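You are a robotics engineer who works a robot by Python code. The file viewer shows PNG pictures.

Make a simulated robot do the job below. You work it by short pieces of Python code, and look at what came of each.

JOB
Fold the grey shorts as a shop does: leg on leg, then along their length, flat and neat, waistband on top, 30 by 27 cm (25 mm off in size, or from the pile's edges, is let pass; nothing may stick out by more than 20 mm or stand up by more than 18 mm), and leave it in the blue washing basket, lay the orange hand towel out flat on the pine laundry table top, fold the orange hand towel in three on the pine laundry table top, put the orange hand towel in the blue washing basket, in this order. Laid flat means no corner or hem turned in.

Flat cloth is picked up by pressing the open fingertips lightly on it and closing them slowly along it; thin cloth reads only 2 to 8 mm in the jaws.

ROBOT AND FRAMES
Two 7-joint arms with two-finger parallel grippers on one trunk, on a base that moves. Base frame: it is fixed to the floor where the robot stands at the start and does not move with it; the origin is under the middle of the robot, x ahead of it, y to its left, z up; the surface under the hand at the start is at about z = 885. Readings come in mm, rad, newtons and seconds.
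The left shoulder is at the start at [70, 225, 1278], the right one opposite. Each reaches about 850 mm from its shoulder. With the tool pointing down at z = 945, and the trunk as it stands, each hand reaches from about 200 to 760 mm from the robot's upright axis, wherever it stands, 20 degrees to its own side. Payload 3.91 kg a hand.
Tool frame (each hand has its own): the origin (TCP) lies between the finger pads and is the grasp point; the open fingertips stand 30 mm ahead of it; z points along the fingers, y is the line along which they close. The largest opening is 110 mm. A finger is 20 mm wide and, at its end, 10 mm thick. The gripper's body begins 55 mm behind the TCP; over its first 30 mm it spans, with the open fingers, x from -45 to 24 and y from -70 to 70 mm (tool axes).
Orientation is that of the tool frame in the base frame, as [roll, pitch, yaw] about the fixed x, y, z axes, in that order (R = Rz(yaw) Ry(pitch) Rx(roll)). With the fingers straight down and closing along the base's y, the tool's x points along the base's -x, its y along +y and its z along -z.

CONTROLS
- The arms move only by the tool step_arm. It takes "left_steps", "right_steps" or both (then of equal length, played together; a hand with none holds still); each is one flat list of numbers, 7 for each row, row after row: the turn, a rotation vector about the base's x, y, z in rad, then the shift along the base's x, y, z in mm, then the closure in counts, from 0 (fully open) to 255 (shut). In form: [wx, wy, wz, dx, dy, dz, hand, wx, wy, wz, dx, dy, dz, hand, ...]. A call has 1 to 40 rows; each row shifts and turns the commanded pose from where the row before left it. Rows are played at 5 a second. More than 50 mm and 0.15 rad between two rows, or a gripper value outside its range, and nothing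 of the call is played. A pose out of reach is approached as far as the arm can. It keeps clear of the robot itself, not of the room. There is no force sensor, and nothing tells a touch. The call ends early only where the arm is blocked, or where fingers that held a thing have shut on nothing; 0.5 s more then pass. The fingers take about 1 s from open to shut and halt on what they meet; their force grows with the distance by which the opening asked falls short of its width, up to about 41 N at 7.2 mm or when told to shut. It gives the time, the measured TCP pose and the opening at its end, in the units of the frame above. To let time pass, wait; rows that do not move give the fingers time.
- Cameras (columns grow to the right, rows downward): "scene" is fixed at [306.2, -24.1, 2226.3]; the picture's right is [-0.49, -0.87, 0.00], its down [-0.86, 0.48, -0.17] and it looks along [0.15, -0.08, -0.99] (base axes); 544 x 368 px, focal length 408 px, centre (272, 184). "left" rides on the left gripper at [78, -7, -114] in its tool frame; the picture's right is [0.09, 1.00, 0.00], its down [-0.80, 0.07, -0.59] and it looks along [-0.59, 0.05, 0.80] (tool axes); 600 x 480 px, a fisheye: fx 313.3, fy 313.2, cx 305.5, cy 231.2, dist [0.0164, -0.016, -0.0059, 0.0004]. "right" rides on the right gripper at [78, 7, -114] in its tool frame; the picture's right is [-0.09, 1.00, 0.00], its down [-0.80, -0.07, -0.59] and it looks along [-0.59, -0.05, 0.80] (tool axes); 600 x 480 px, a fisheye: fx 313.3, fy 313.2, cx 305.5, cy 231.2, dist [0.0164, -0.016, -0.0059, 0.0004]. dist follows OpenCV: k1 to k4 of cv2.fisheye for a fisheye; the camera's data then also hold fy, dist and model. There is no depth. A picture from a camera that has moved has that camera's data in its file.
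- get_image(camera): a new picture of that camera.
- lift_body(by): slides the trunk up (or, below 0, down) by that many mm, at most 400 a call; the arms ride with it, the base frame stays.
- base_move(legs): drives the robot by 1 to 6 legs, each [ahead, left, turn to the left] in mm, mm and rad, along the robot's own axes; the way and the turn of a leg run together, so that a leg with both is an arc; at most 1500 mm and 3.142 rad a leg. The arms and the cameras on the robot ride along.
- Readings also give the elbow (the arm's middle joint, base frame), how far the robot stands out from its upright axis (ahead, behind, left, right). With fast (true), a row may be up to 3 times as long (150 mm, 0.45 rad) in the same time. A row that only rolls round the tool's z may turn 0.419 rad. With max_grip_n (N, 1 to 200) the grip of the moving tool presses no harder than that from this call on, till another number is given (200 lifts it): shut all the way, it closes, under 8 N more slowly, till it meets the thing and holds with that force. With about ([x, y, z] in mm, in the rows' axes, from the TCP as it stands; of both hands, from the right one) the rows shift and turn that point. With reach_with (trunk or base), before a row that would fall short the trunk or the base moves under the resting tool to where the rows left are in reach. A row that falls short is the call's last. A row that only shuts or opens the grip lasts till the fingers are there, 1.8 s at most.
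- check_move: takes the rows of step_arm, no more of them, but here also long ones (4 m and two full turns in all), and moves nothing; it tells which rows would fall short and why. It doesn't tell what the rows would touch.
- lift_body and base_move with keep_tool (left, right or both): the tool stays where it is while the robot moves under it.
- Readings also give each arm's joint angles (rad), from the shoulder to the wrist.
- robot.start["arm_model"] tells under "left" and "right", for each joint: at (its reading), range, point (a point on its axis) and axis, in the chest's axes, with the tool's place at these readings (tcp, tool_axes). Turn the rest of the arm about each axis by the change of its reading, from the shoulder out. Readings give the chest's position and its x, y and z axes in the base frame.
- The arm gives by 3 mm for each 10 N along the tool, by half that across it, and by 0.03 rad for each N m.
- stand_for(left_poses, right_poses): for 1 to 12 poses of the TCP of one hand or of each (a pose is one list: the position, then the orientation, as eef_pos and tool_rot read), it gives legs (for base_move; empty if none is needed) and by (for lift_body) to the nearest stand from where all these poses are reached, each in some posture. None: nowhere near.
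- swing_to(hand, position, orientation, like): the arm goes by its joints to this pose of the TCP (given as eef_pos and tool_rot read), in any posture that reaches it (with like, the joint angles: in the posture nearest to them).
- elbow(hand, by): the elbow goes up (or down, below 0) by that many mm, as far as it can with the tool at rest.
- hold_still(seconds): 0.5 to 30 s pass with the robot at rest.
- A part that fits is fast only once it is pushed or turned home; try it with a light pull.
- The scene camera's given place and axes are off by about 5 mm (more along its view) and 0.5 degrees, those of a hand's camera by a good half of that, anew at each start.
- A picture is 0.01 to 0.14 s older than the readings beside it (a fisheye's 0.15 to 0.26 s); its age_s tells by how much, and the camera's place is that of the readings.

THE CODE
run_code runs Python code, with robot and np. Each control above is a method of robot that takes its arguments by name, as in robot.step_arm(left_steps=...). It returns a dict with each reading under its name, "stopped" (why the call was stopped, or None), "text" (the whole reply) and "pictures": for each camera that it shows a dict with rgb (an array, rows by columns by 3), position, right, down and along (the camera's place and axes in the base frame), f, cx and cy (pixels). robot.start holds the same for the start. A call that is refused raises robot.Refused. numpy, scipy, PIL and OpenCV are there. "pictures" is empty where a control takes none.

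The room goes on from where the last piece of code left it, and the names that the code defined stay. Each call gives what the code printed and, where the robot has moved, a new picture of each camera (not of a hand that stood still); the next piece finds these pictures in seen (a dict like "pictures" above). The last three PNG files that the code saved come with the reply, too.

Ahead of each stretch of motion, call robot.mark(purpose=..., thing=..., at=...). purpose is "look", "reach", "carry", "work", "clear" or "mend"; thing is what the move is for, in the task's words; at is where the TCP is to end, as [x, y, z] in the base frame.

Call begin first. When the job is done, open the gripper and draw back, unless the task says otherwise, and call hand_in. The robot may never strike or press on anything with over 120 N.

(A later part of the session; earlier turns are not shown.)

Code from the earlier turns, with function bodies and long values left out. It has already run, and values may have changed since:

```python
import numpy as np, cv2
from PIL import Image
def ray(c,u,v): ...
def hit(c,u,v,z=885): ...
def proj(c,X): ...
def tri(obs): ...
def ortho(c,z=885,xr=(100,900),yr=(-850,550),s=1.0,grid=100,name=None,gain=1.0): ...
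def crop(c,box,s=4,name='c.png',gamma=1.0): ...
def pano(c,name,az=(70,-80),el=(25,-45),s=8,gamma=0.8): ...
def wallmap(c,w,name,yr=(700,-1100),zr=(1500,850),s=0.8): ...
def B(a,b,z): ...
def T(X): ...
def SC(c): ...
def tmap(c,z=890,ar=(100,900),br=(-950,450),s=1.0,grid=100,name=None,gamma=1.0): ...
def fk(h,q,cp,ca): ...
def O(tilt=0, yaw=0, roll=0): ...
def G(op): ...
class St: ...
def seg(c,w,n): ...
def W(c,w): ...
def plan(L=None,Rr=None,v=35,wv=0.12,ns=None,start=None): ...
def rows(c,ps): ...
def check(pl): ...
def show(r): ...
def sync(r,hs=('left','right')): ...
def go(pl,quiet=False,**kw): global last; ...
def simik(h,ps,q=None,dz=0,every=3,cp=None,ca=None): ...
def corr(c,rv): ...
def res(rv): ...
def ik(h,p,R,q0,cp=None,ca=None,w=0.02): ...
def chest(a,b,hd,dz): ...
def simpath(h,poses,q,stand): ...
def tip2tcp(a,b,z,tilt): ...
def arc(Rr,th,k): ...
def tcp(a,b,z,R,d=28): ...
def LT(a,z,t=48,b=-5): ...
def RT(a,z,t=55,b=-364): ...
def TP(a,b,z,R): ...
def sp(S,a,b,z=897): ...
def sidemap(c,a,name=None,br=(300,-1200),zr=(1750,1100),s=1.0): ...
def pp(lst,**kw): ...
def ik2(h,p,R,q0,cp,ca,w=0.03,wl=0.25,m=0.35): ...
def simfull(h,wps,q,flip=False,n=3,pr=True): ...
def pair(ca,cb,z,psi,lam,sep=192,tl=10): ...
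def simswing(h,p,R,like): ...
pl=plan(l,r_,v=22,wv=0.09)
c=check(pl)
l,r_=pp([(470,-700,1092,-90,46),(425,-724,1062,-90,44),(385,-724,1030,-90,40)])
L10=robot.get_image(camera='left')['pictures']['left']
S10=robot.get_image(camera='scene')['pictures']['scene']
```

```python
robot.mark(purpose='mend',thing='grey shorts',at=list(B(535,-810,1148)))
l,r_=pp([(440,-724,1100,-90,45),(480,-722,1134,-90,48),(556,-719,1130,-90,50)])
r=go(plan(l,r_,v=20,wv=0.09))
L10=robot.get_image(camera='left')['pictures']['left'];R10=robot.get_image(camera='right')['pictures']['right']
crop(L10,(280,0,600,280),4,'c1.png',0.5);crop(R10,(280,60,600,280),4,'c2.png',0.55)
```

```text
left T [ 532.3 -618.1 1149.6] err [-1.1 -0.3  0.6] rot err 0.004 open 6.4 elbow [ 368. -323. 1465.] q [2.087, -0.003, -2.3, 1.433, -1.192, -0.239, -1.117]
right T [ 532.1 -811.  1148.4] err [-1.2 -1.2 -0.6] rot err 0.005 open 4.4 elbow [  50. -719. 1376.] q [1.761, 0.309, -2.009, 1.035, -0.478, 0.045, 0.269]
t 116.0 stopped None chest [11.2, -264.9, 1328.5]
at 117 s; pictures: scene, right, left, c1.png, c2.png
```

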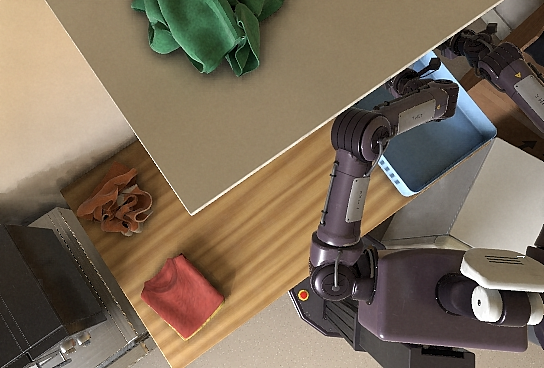

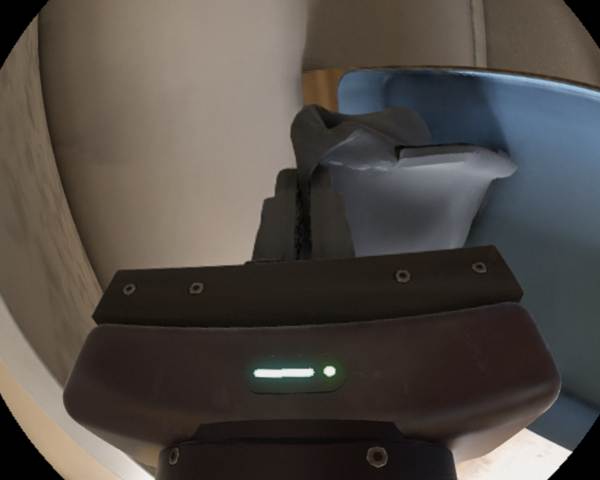

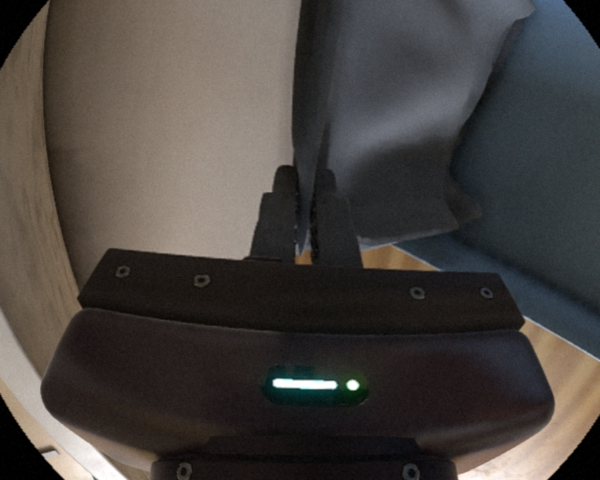

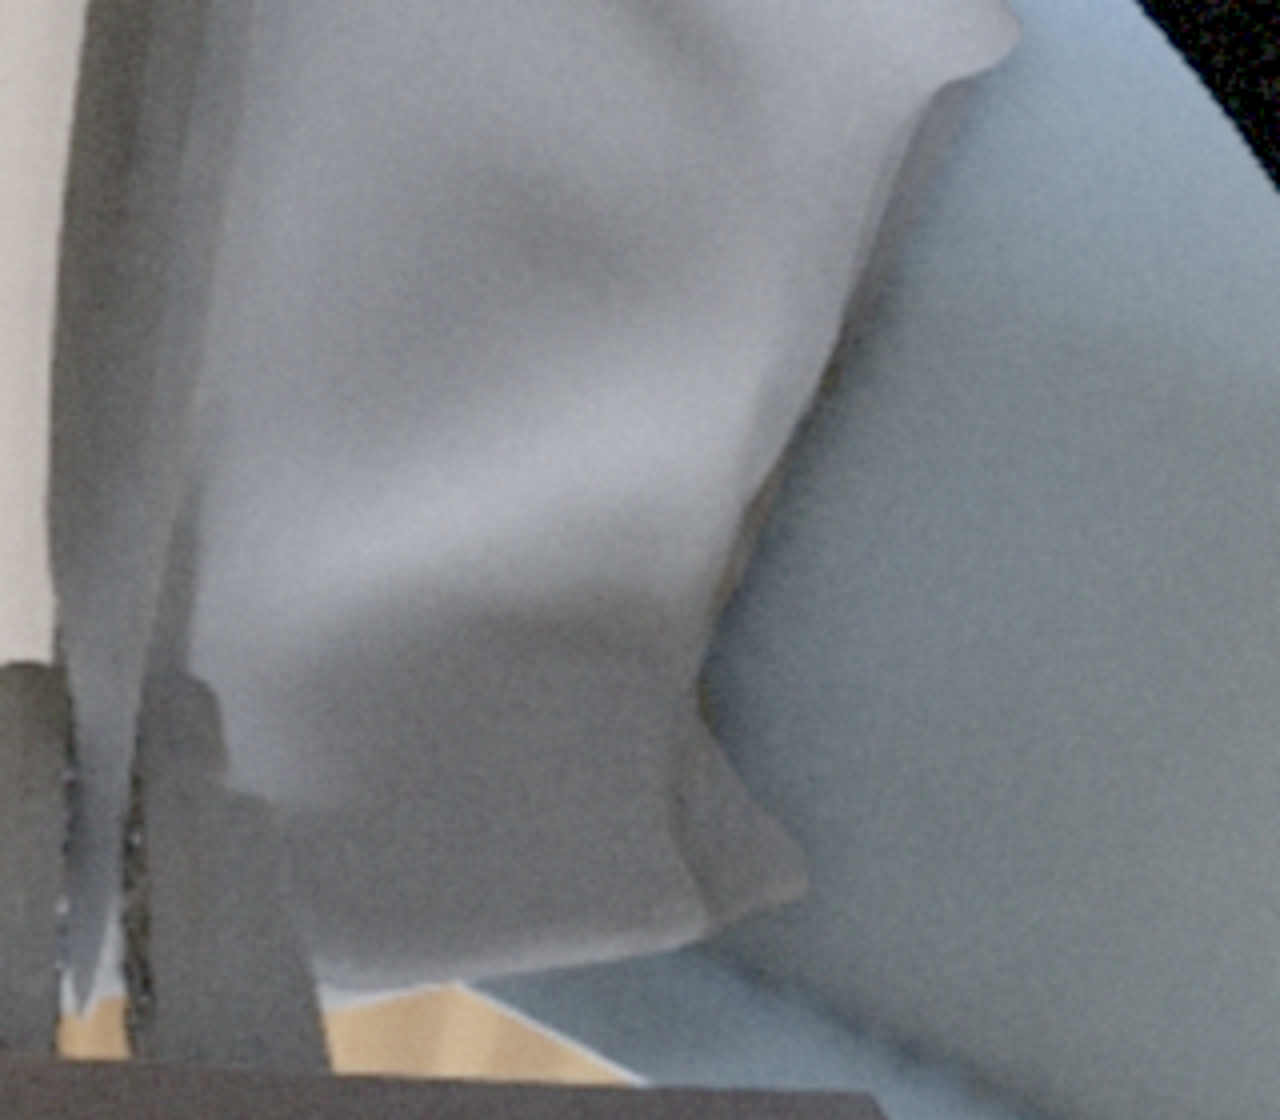

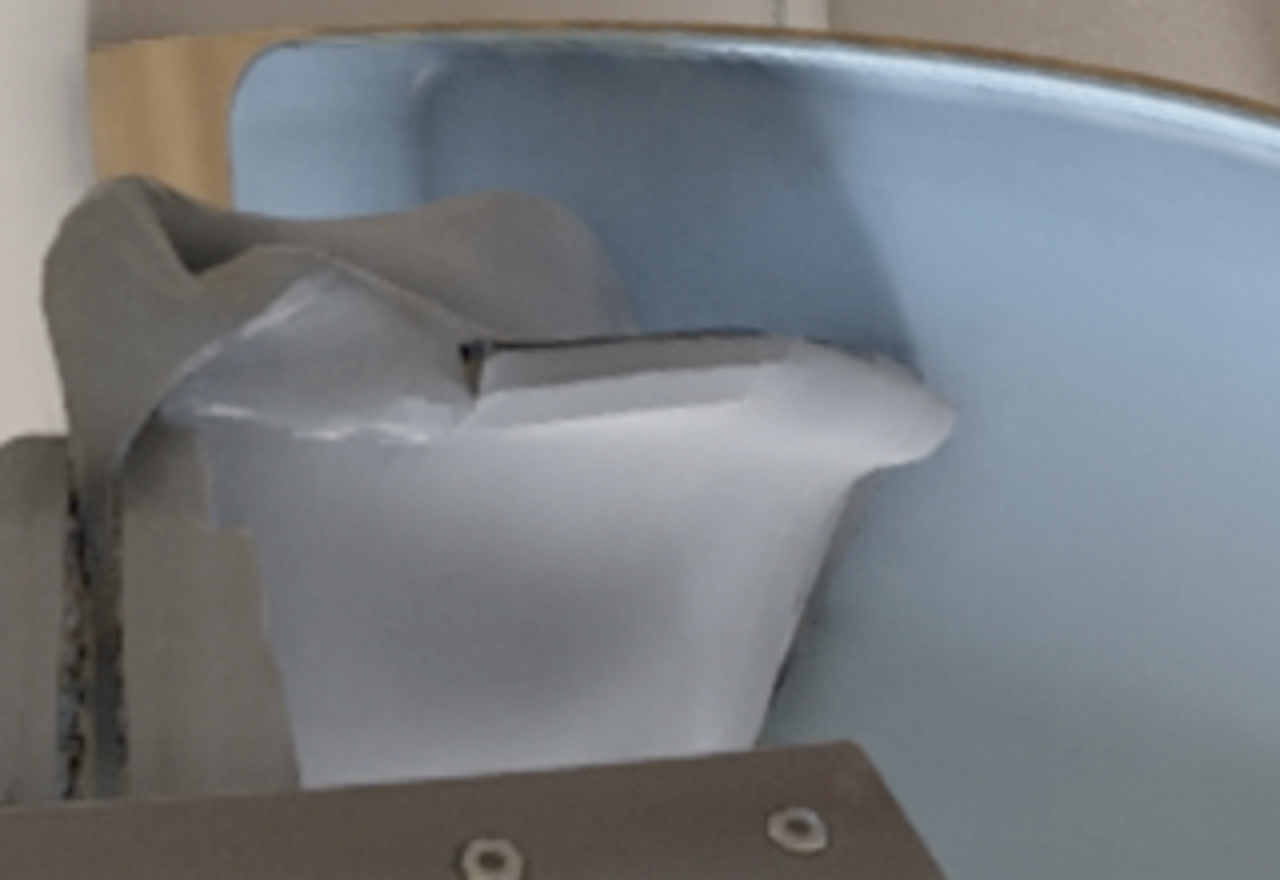

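```python
for nm,a,b in [('tip',(534.5,9),(519,164)),('hinge',(515,22),(497,178))]:
    X,e=tri([(L10,*a),(R10,*b)]);print(nm,T(X).round(),e)
for nm,c,uv in [('Linner tip',L10,(481,220)),('Louter tip',L10,(457,230)),('Lhinge',L10,(454,172)),('mid',L10,(485,97)),('mid2',L10,(505,40))]:
    print(nm,[T(hit(c,*uv,z)).round()[:2].tolist() for z in (895,910,925)])
for nm,c,uv in [('side1',R10,(480,145)),('side2',R10,(400,147))]:
    print(nm,[T(hit(c,*uv,z)).round()[:2].tolist() for z in (910,940,1000,1050)])
```

```text
tip [ 498. -798.  917.] [0.2, 0.2]
hinge [ 519. -779.  918.] [0.4, 0.4]
Linner tip [[521.0, -566.0], [518.0, -571.0], [514.0, -576.0]]
Louter tip [[546.0, -543.0], [541.0, -549.0], [536.0, -555.0]]
Lhinge [[568.0, -607.0], [562.0, -610.0], [556.0, -613.0]]
mid [[549.0, -697.0], [544.0, -696.0], [539.0, -695.0]]
mid2 [[534.0, -764.0], [530.0, -760.0], [526.0, -756.0]]
side1 [[544.0, -807.0], [533.0, -813.0], [512.0, -825.0], [494.0, -834.0]]
side2 [[645.0, -789.0], [625.0, -796.0], [584.0, -812.0], [550.0, -824.0]]
at 117 s; pictures: none, as the robot has not moved
```

```python
robot.mark(purpose='work',thing='grey shorts',at=list(B(255,-812,940)))
l,r_=pp([(491,-717,1114,-90,49),(431,-714,1082,-90,46),(401,-714,1058,-90,44)])
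r=go(plan(l,r_,v=100,wv=0.2),fast=True)
L10=robot.get_image(camera='left')['pictures']['left'];R10=robot.get_image(camera='right')['pictures']['right']
crop(L10,(220,0,540,280),4,'c1.png',0.5);crop(R10,(220,60,540,280),4,'c2.png',0.5)
```

```text
left T [ 381.3 -612.8 1078.5] err [ 0.9 -0.  -0.8] rot err 0.004 open 6.4 elbow [ 330. -372. 1434.] q [1.979, -0.208, -2.162, 1.567, -1.37, -0.232, -0.742]
right T [ 380.7 -805.8 1077.7] err [ 0.2 -1.  -1.6] rot err 0.003 open 4.4 elbow [ -73. -770. 1367.] q [1.777, 0.756, -2.063, 1.618, -0.489, -0.169, 0.188]
t 119.1 stopped None chest [11.2, -265.3, 1328.8]
at 120 s; pictures: scene, right, left, c1.png, c2.png
```

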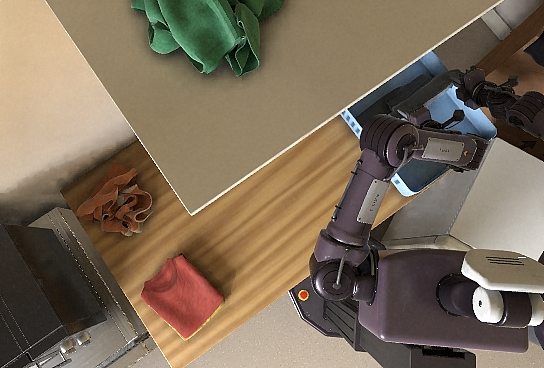

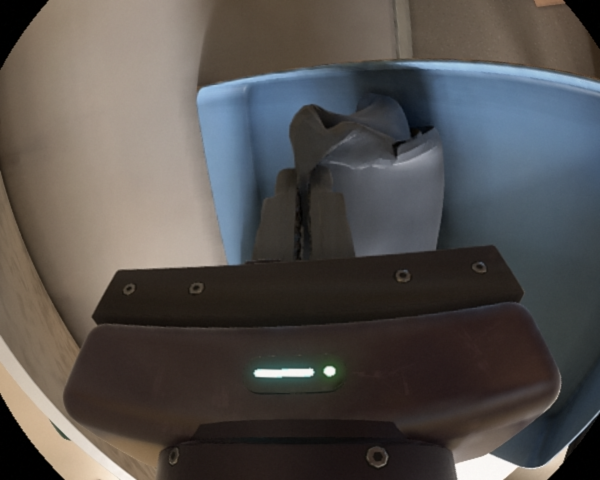

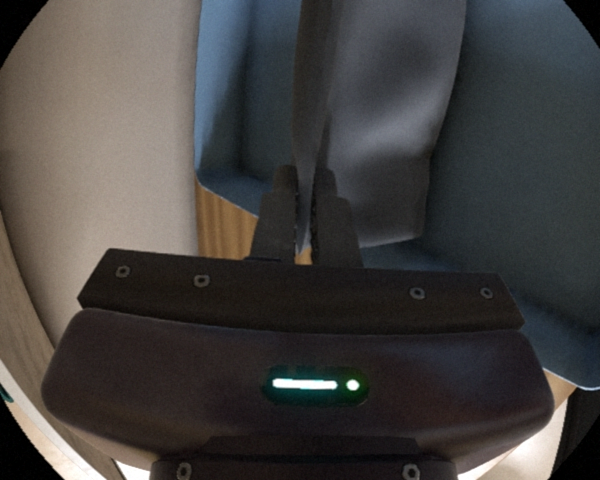

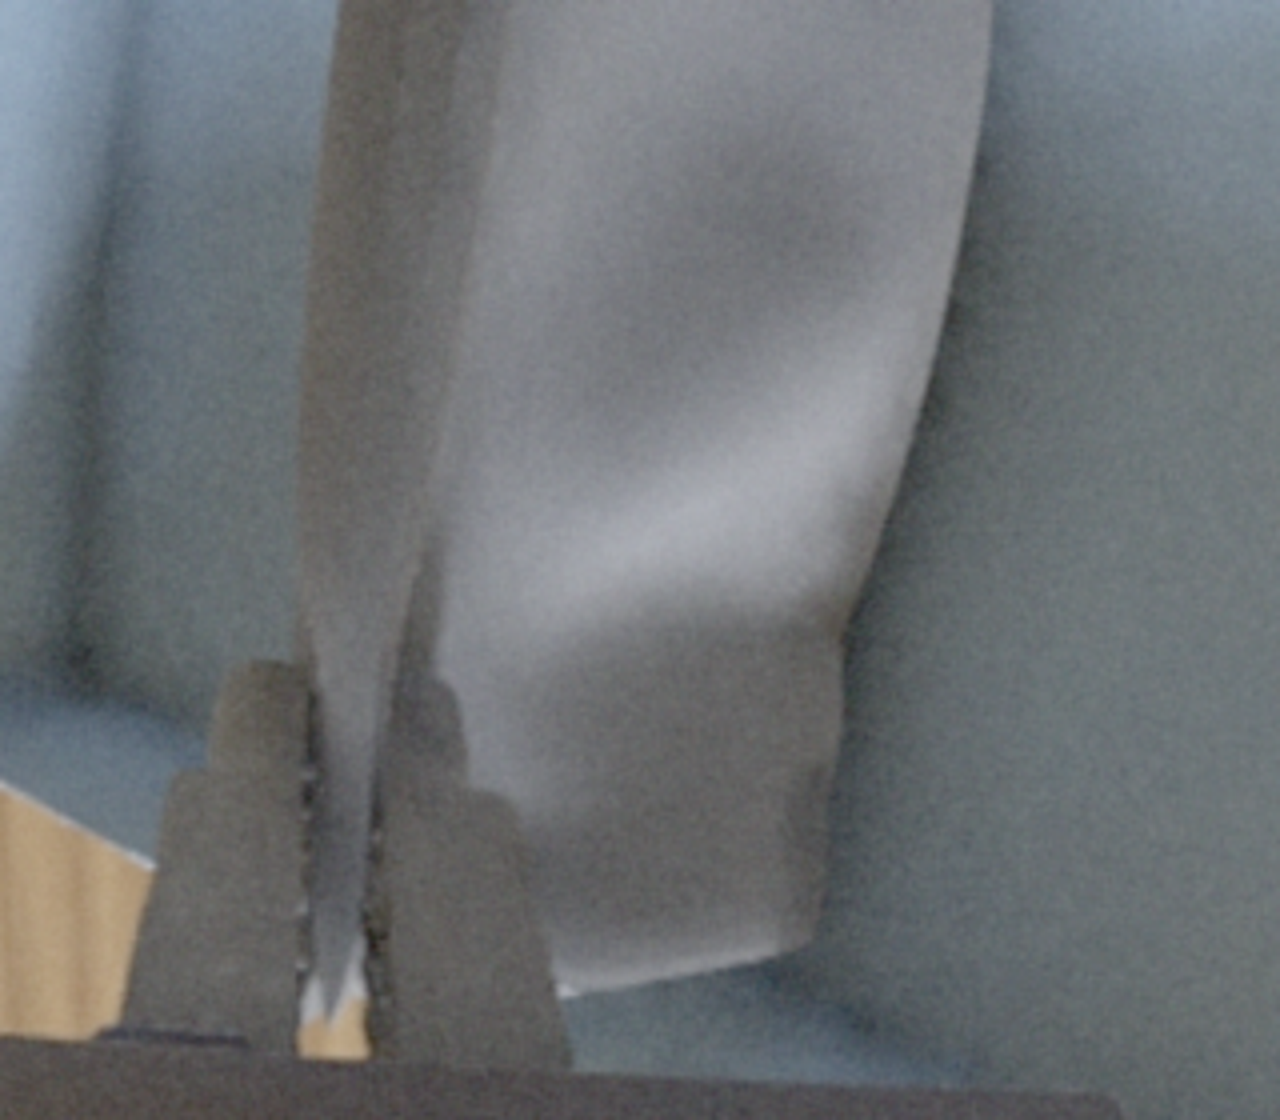

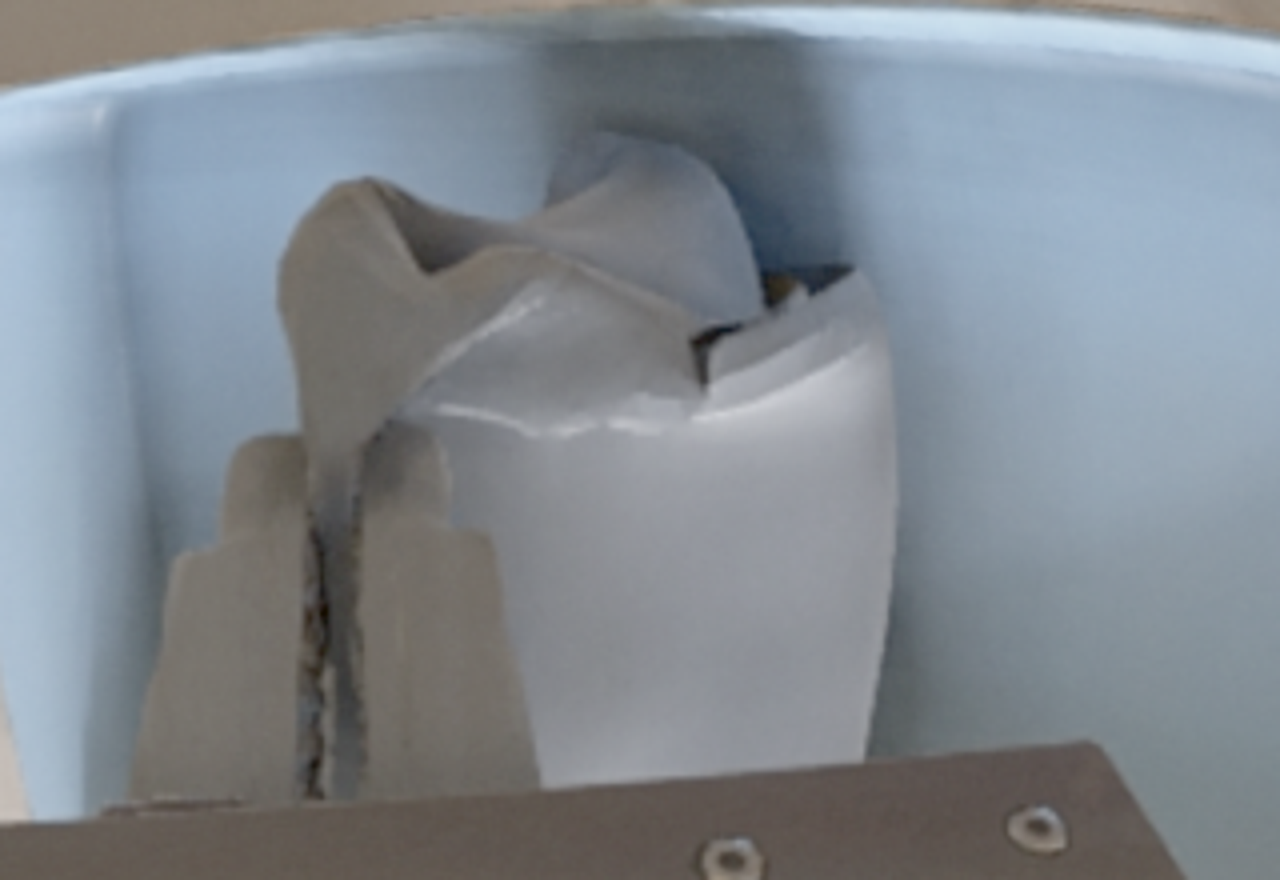

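```python
S10=robot.get_image(camera='scene')['pictures']['scene']
tmap(S10,z=893,ar=(130,560),br=(-960,-460),s=2.4,grid=50,name='m.png',gamma=0.5)
for nm,c,uv in [('Lside',L10,(422,236)),('Lsil',L10,(430,155)),('mid',L10,(455,80)),('Rsil',R10,(444,170)),('Rtip',R10,(410,128)),('waist',R10,(370,94))]:
    print(nm,[T(hit(c,*uv,z)).round()[:2].tolist() for z in (892,905,925)])
```

```text
Lside [[385.0, -544.0], [381.0, -550.0], [375.0, -559.0]]
Lsil [[396.0, -624.0], [392.0, -627.0], [384.0, -630.0]]
mid [[385.0, -698.0], [381.0, -697.0], [374.0, -695.0]]
Rsil [[387.0, -784.0], [382.0, -787.0], [374.0, -793.0]]
Rtip [[423.0, -819.0], [416.0, -821.0], [406.0, -824.0]]
waist [[467.0, -851.0], [458.0, -852.0], [445.0, -852.0]]
at 120 s; pictures: m.png
```

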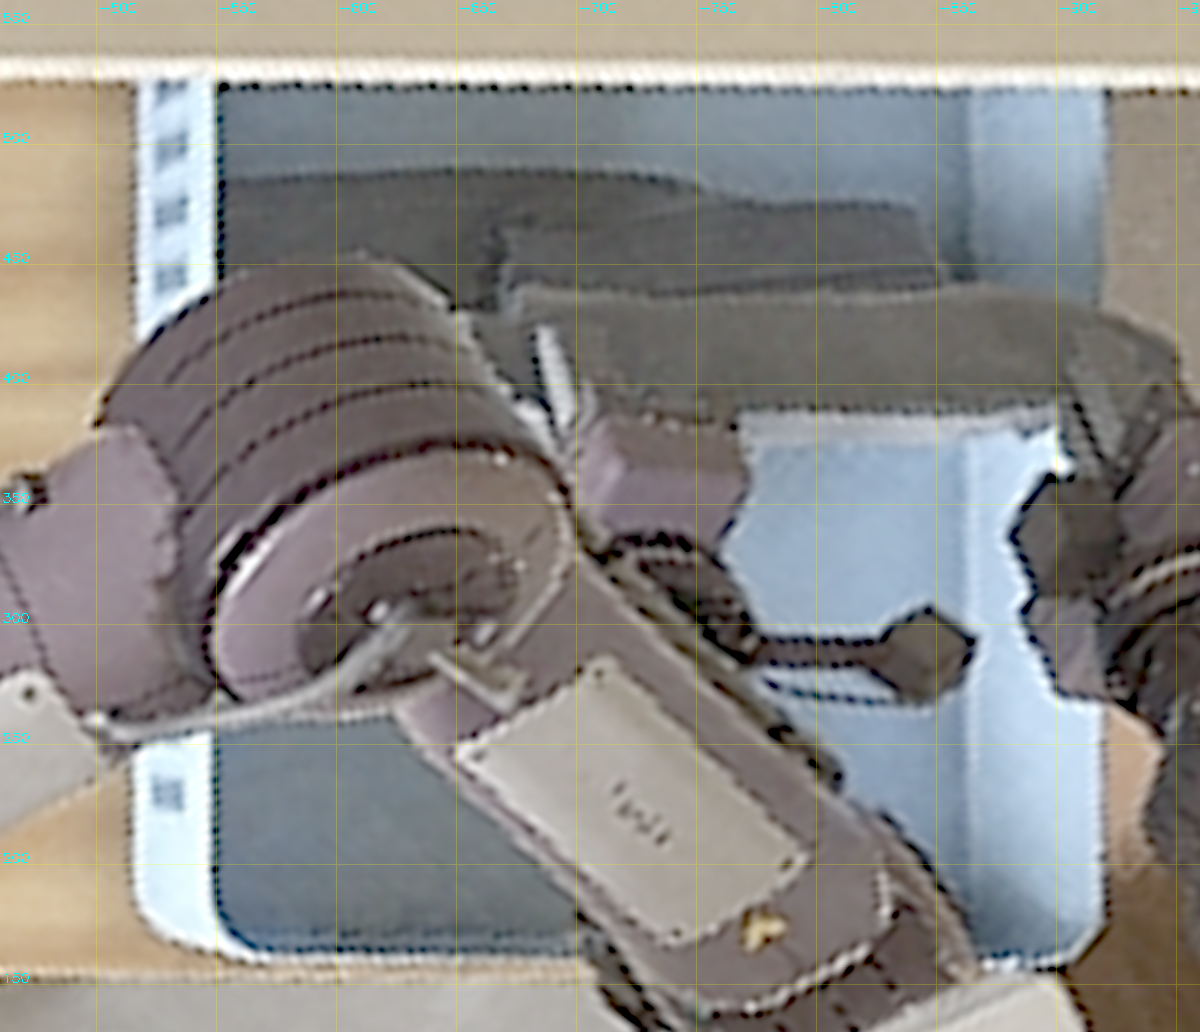

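```python
l,r_=pp([(350,-717,1012,-90,38),(295,-719,962,-90,28),(262,-719,932,-90,21),(250,-719,919,-90,19)])
pl=plan(l,r_,v=[18,18,14,9],wv=0.09);c=check(pl)
if 'every row' in c['text']: r=go(pl)
L10=robot.get_image(camera='left')['pictures']['left'];R10=robot.get_image(camera='right')['pictures']['right'];S10=robot.get_image(camera='scene')['pictures']['scene']
tmap(S10,z=900,ar=(130,560),br=(-960,-460),s=2.4,grid=50,name='m.png',gamma=0.5)
crop(L10,(40,0,400,280),4,'c1.png',0.5);crop(R10,(40,40,400,280),4,'c2.png',0.5)
```

```text
every row is in reach
left T [ 239.9 -618.5  947.9] err [-0.5 -0.7  1. ] rot err 0.005 open 6.4 elbow [ 329. -395. 1339.] q [1.644, -0.267, -2.086, 1.459, -1.19, -0.227, -0.707]
right T [ 239.5 -810.8  947.3] err [-0.9 -1.   0.4] rot err 0.005 open 4.4 elbow [ -97. -774. 1339.] q [1.677, 0.838, -2.166, 1.665, -0.731, -0.187, 0.101]
t 122.7 stopped None chest [9.2, -265.2, 1327.7]
at 123 s; pictures: scene, right, left, m.png, c1.png, c2.png
```

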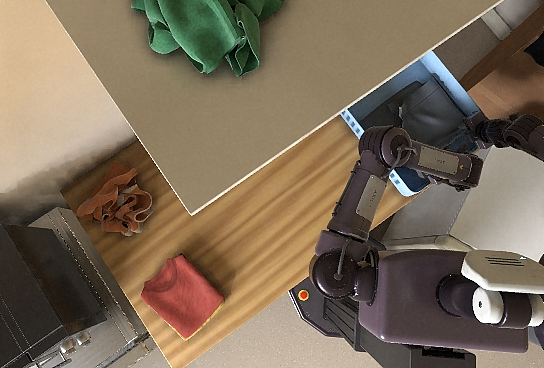

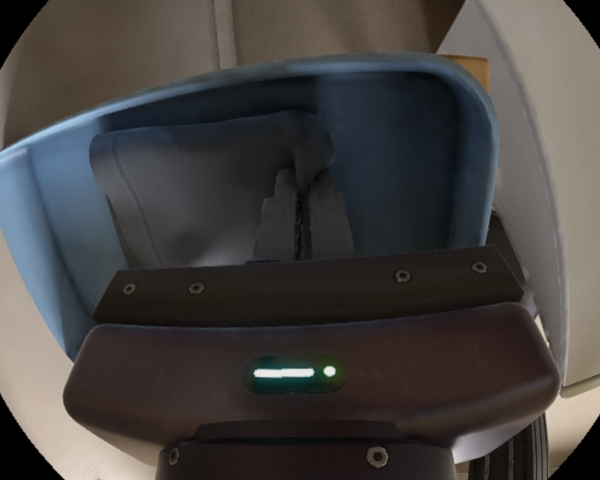

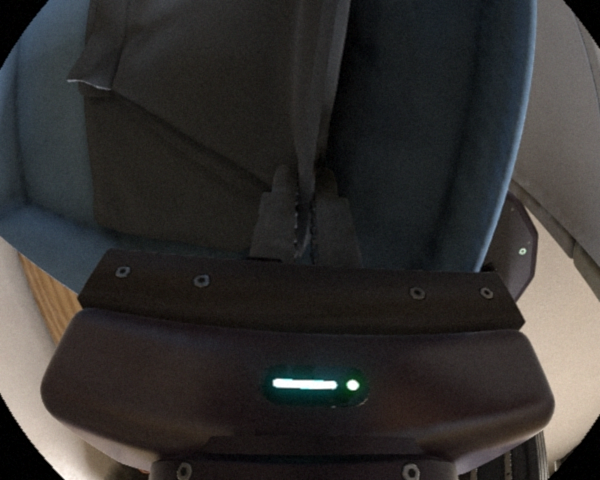

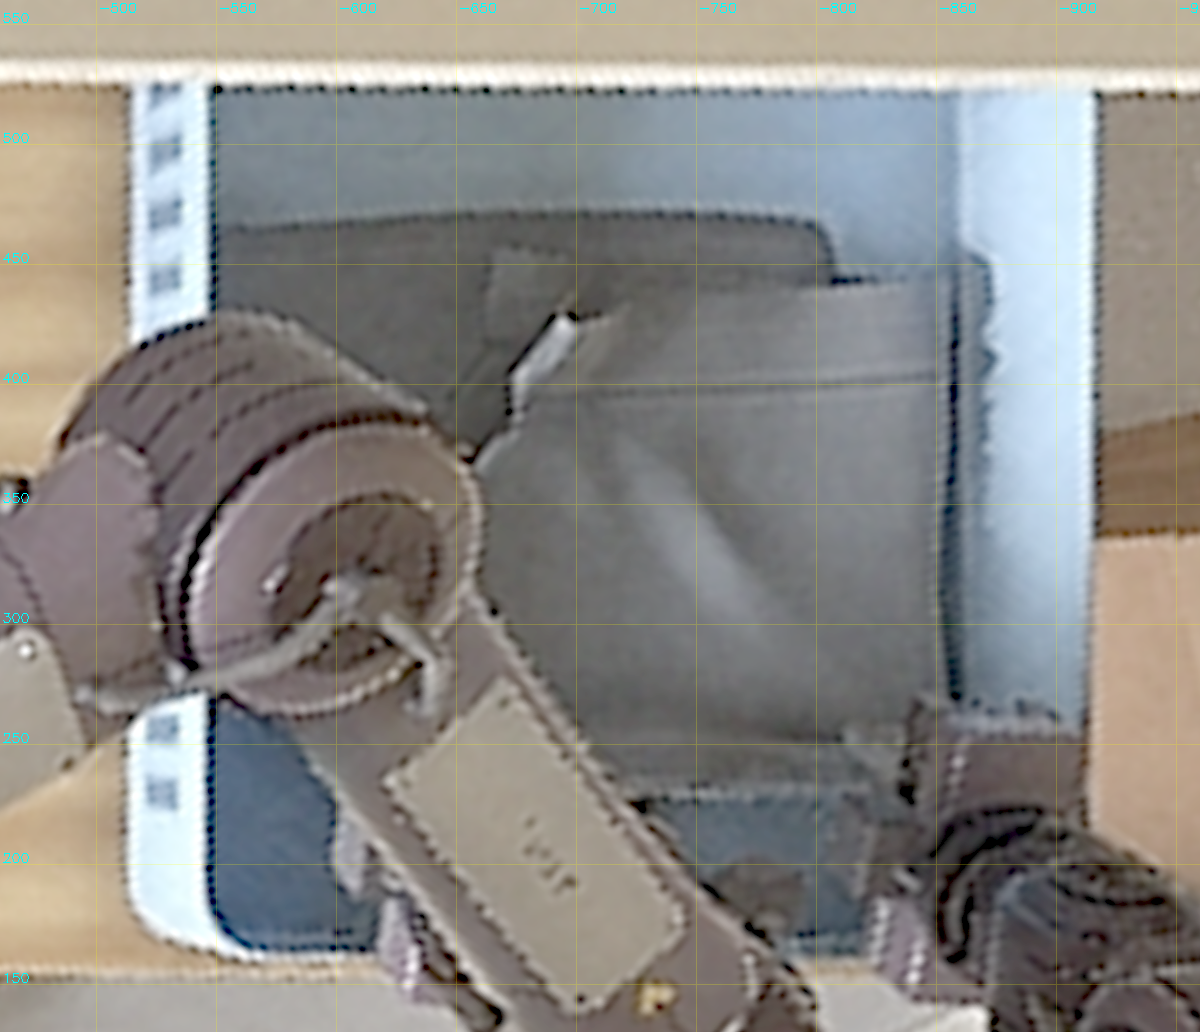

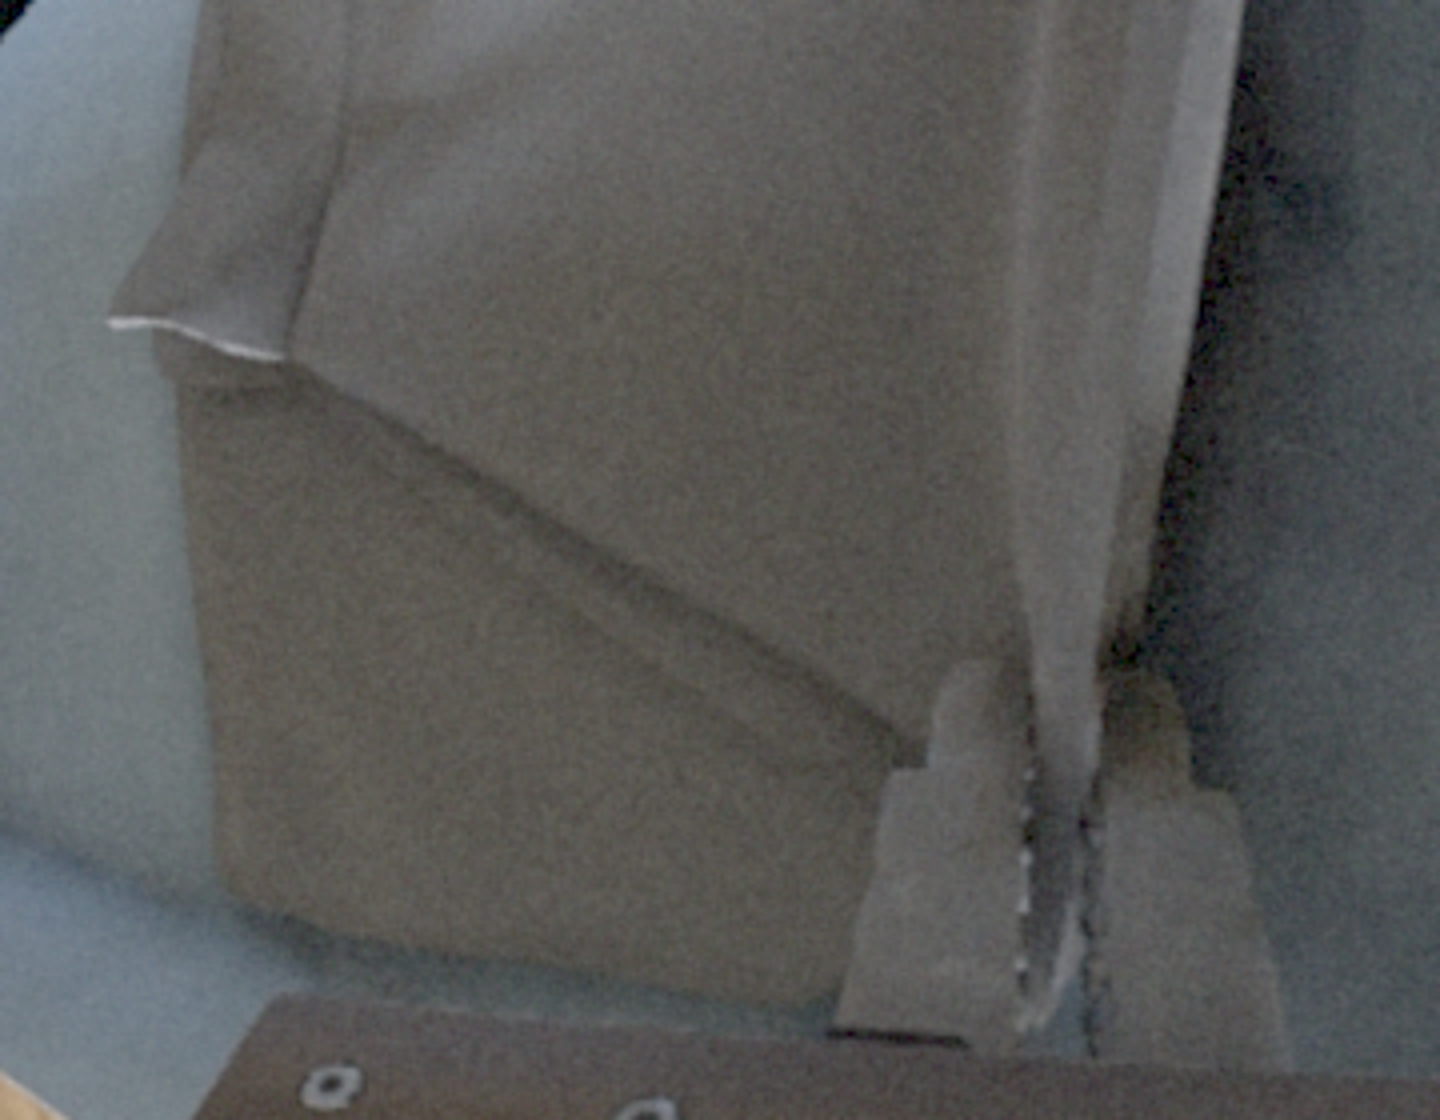

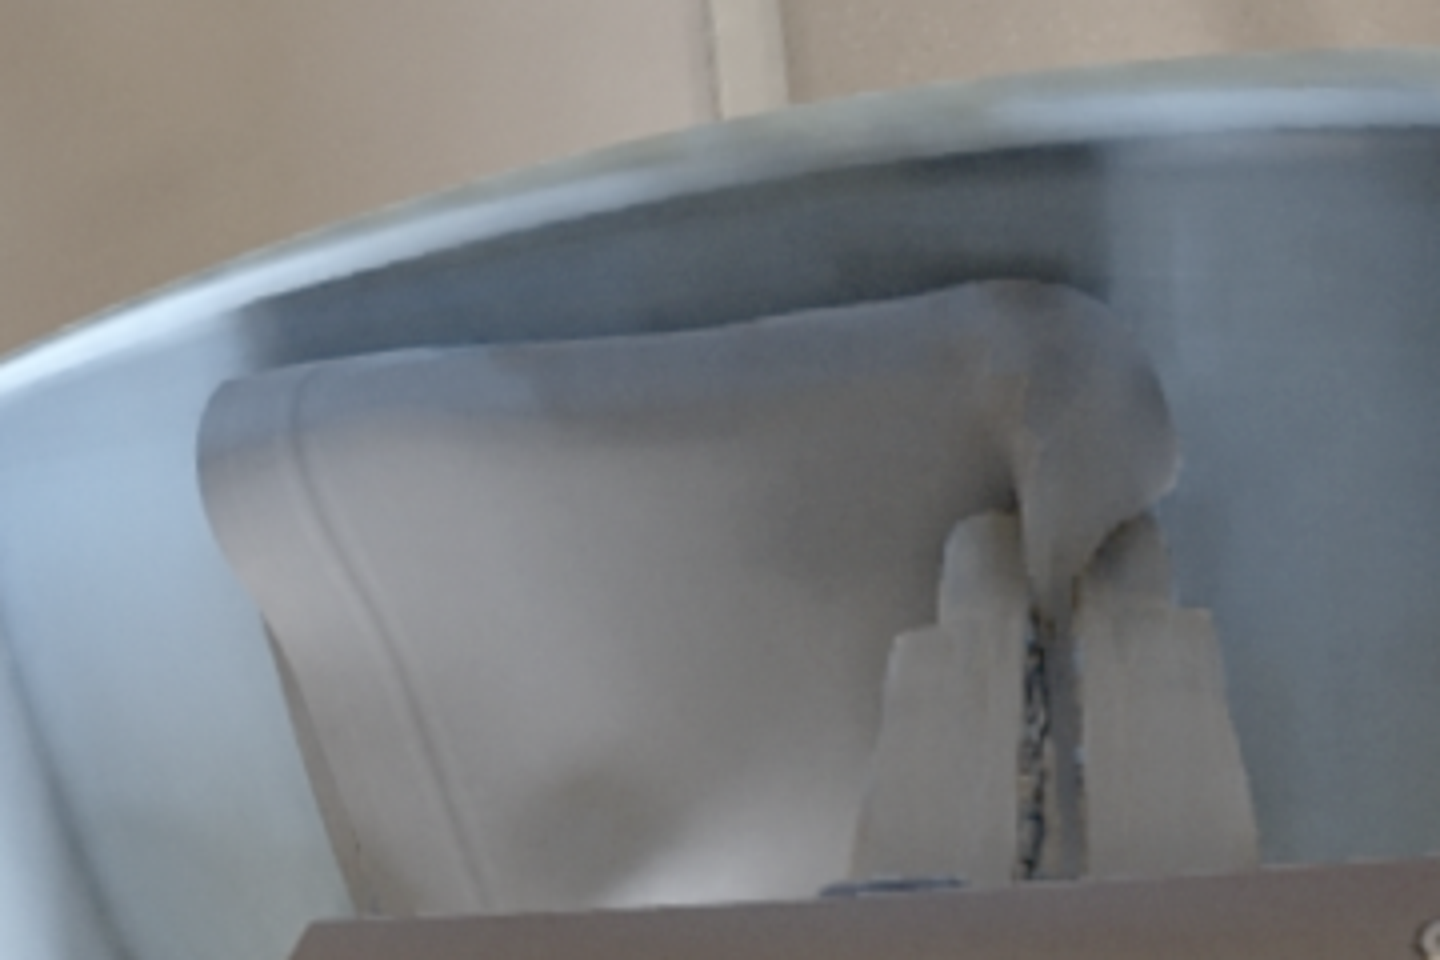

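```python
robot.mark(purpose='clear',thing='grey shorts',at=list(B(300,-810,1090)))
l,r_=pp([(248,-719,918,-90,18),(228,-719,922,-90,14),(226,-719,960,-90,14),(300,-719,1060,-90,14)])
ops=[34,34,34,34]
l=[(p,R,o) for (p,R,_),o in zip(l,ops)];r_=[(p,R,o) for (p,R,_),o in zip(r_,ops)]
pl=plan(l,r_,v=[10,8,20,35],ns=[3,0,0,0]);c=check(pl)
if 'every row' in c['text']: r=go(pl)
L10=robot.get_image(camera='left')['pictures']['left'];R10=robot.get_image(camera='right')['pictures']['right'];S10=robot.get_image(camera='scene')['pictures']['scene']
a=tmap(L10,z=903,ar=(160,540),br=(-900,-500),s=2,grid=50,gamma=0.5);b=tmap(R10,z=903,ar=(160,540),br=(-900,-500),s=2,grid=50,gamma=0.5)
Image.fromarray(np.hstack([a,b])).save('m.png')
```

```text
every row is in reach
left T [ 292.2 -618.2 1088.9] err [-0.7 -0.4  0.2] rot err 0.004 open 34.4 elbow [ 365. -338. 1444.] q [1.993, -0.038, -1.962, 1.632, -1.196, 0.099, -0.789]
right T [ 292.5 -810.2 1088.4] err [-0.3 -0.4 -0.3] rot err 0.001 open 34.4 elbow [ -55. -761. 1395.] q [1.88, 0.682, -1.979, 1.555, -1.15, 0.028, 0.183]
t 126.4 stopped None chest [10.0, -264.6, 1328.3]
at 126 s; pictures: scene, right, left, m.png
```

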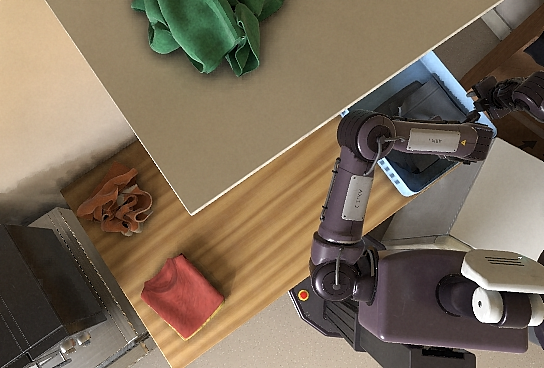

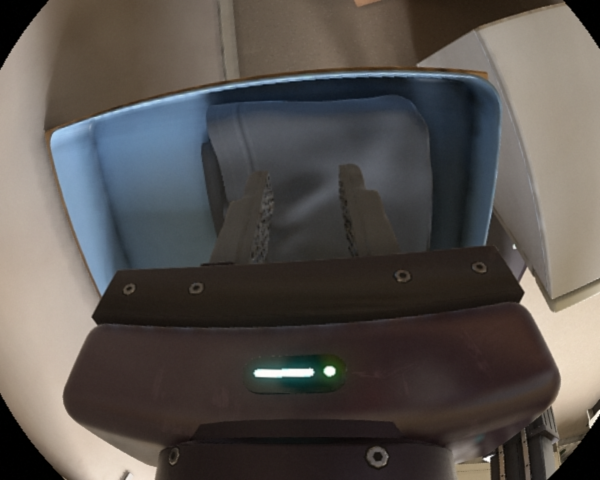

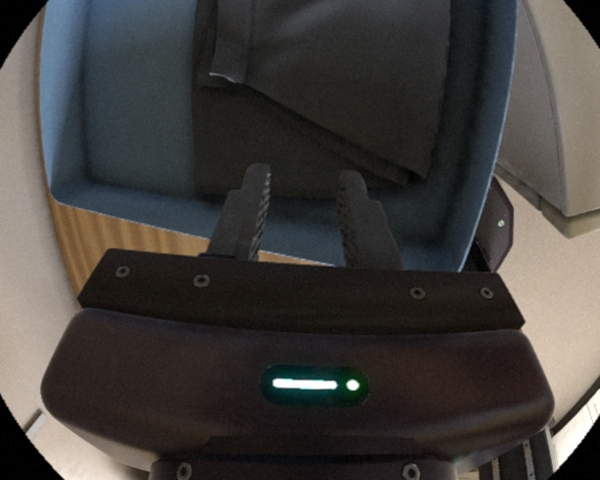

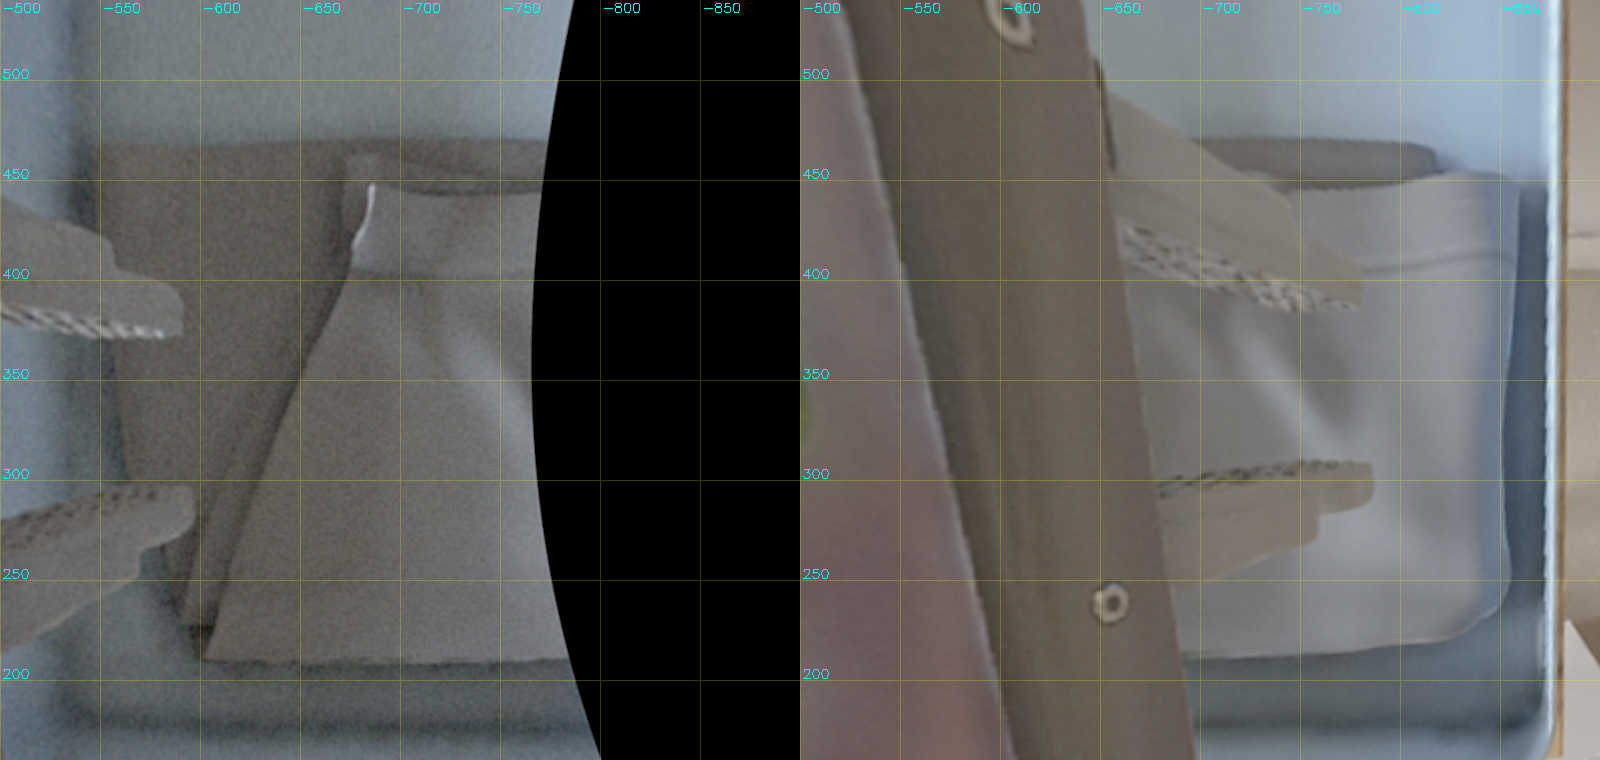

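```python
print(T(L10['position']).round(),T(R10['position']).round())
tmap(S10,z=903,ar=(160,540),br=(-900,-500),s=3,grid=50,name='m.png',gamma=0.45)
crop(L10,(160,0,480,220),4,'c1.png',0.45);crop(R10,(170,70,470,270),4,'c2.png',0.5)
```

```text
[ 268. -676. 1212.] [ 255. -867. 1208.]
at 126 s; pictures: m.png, c1.png, c2.png
```

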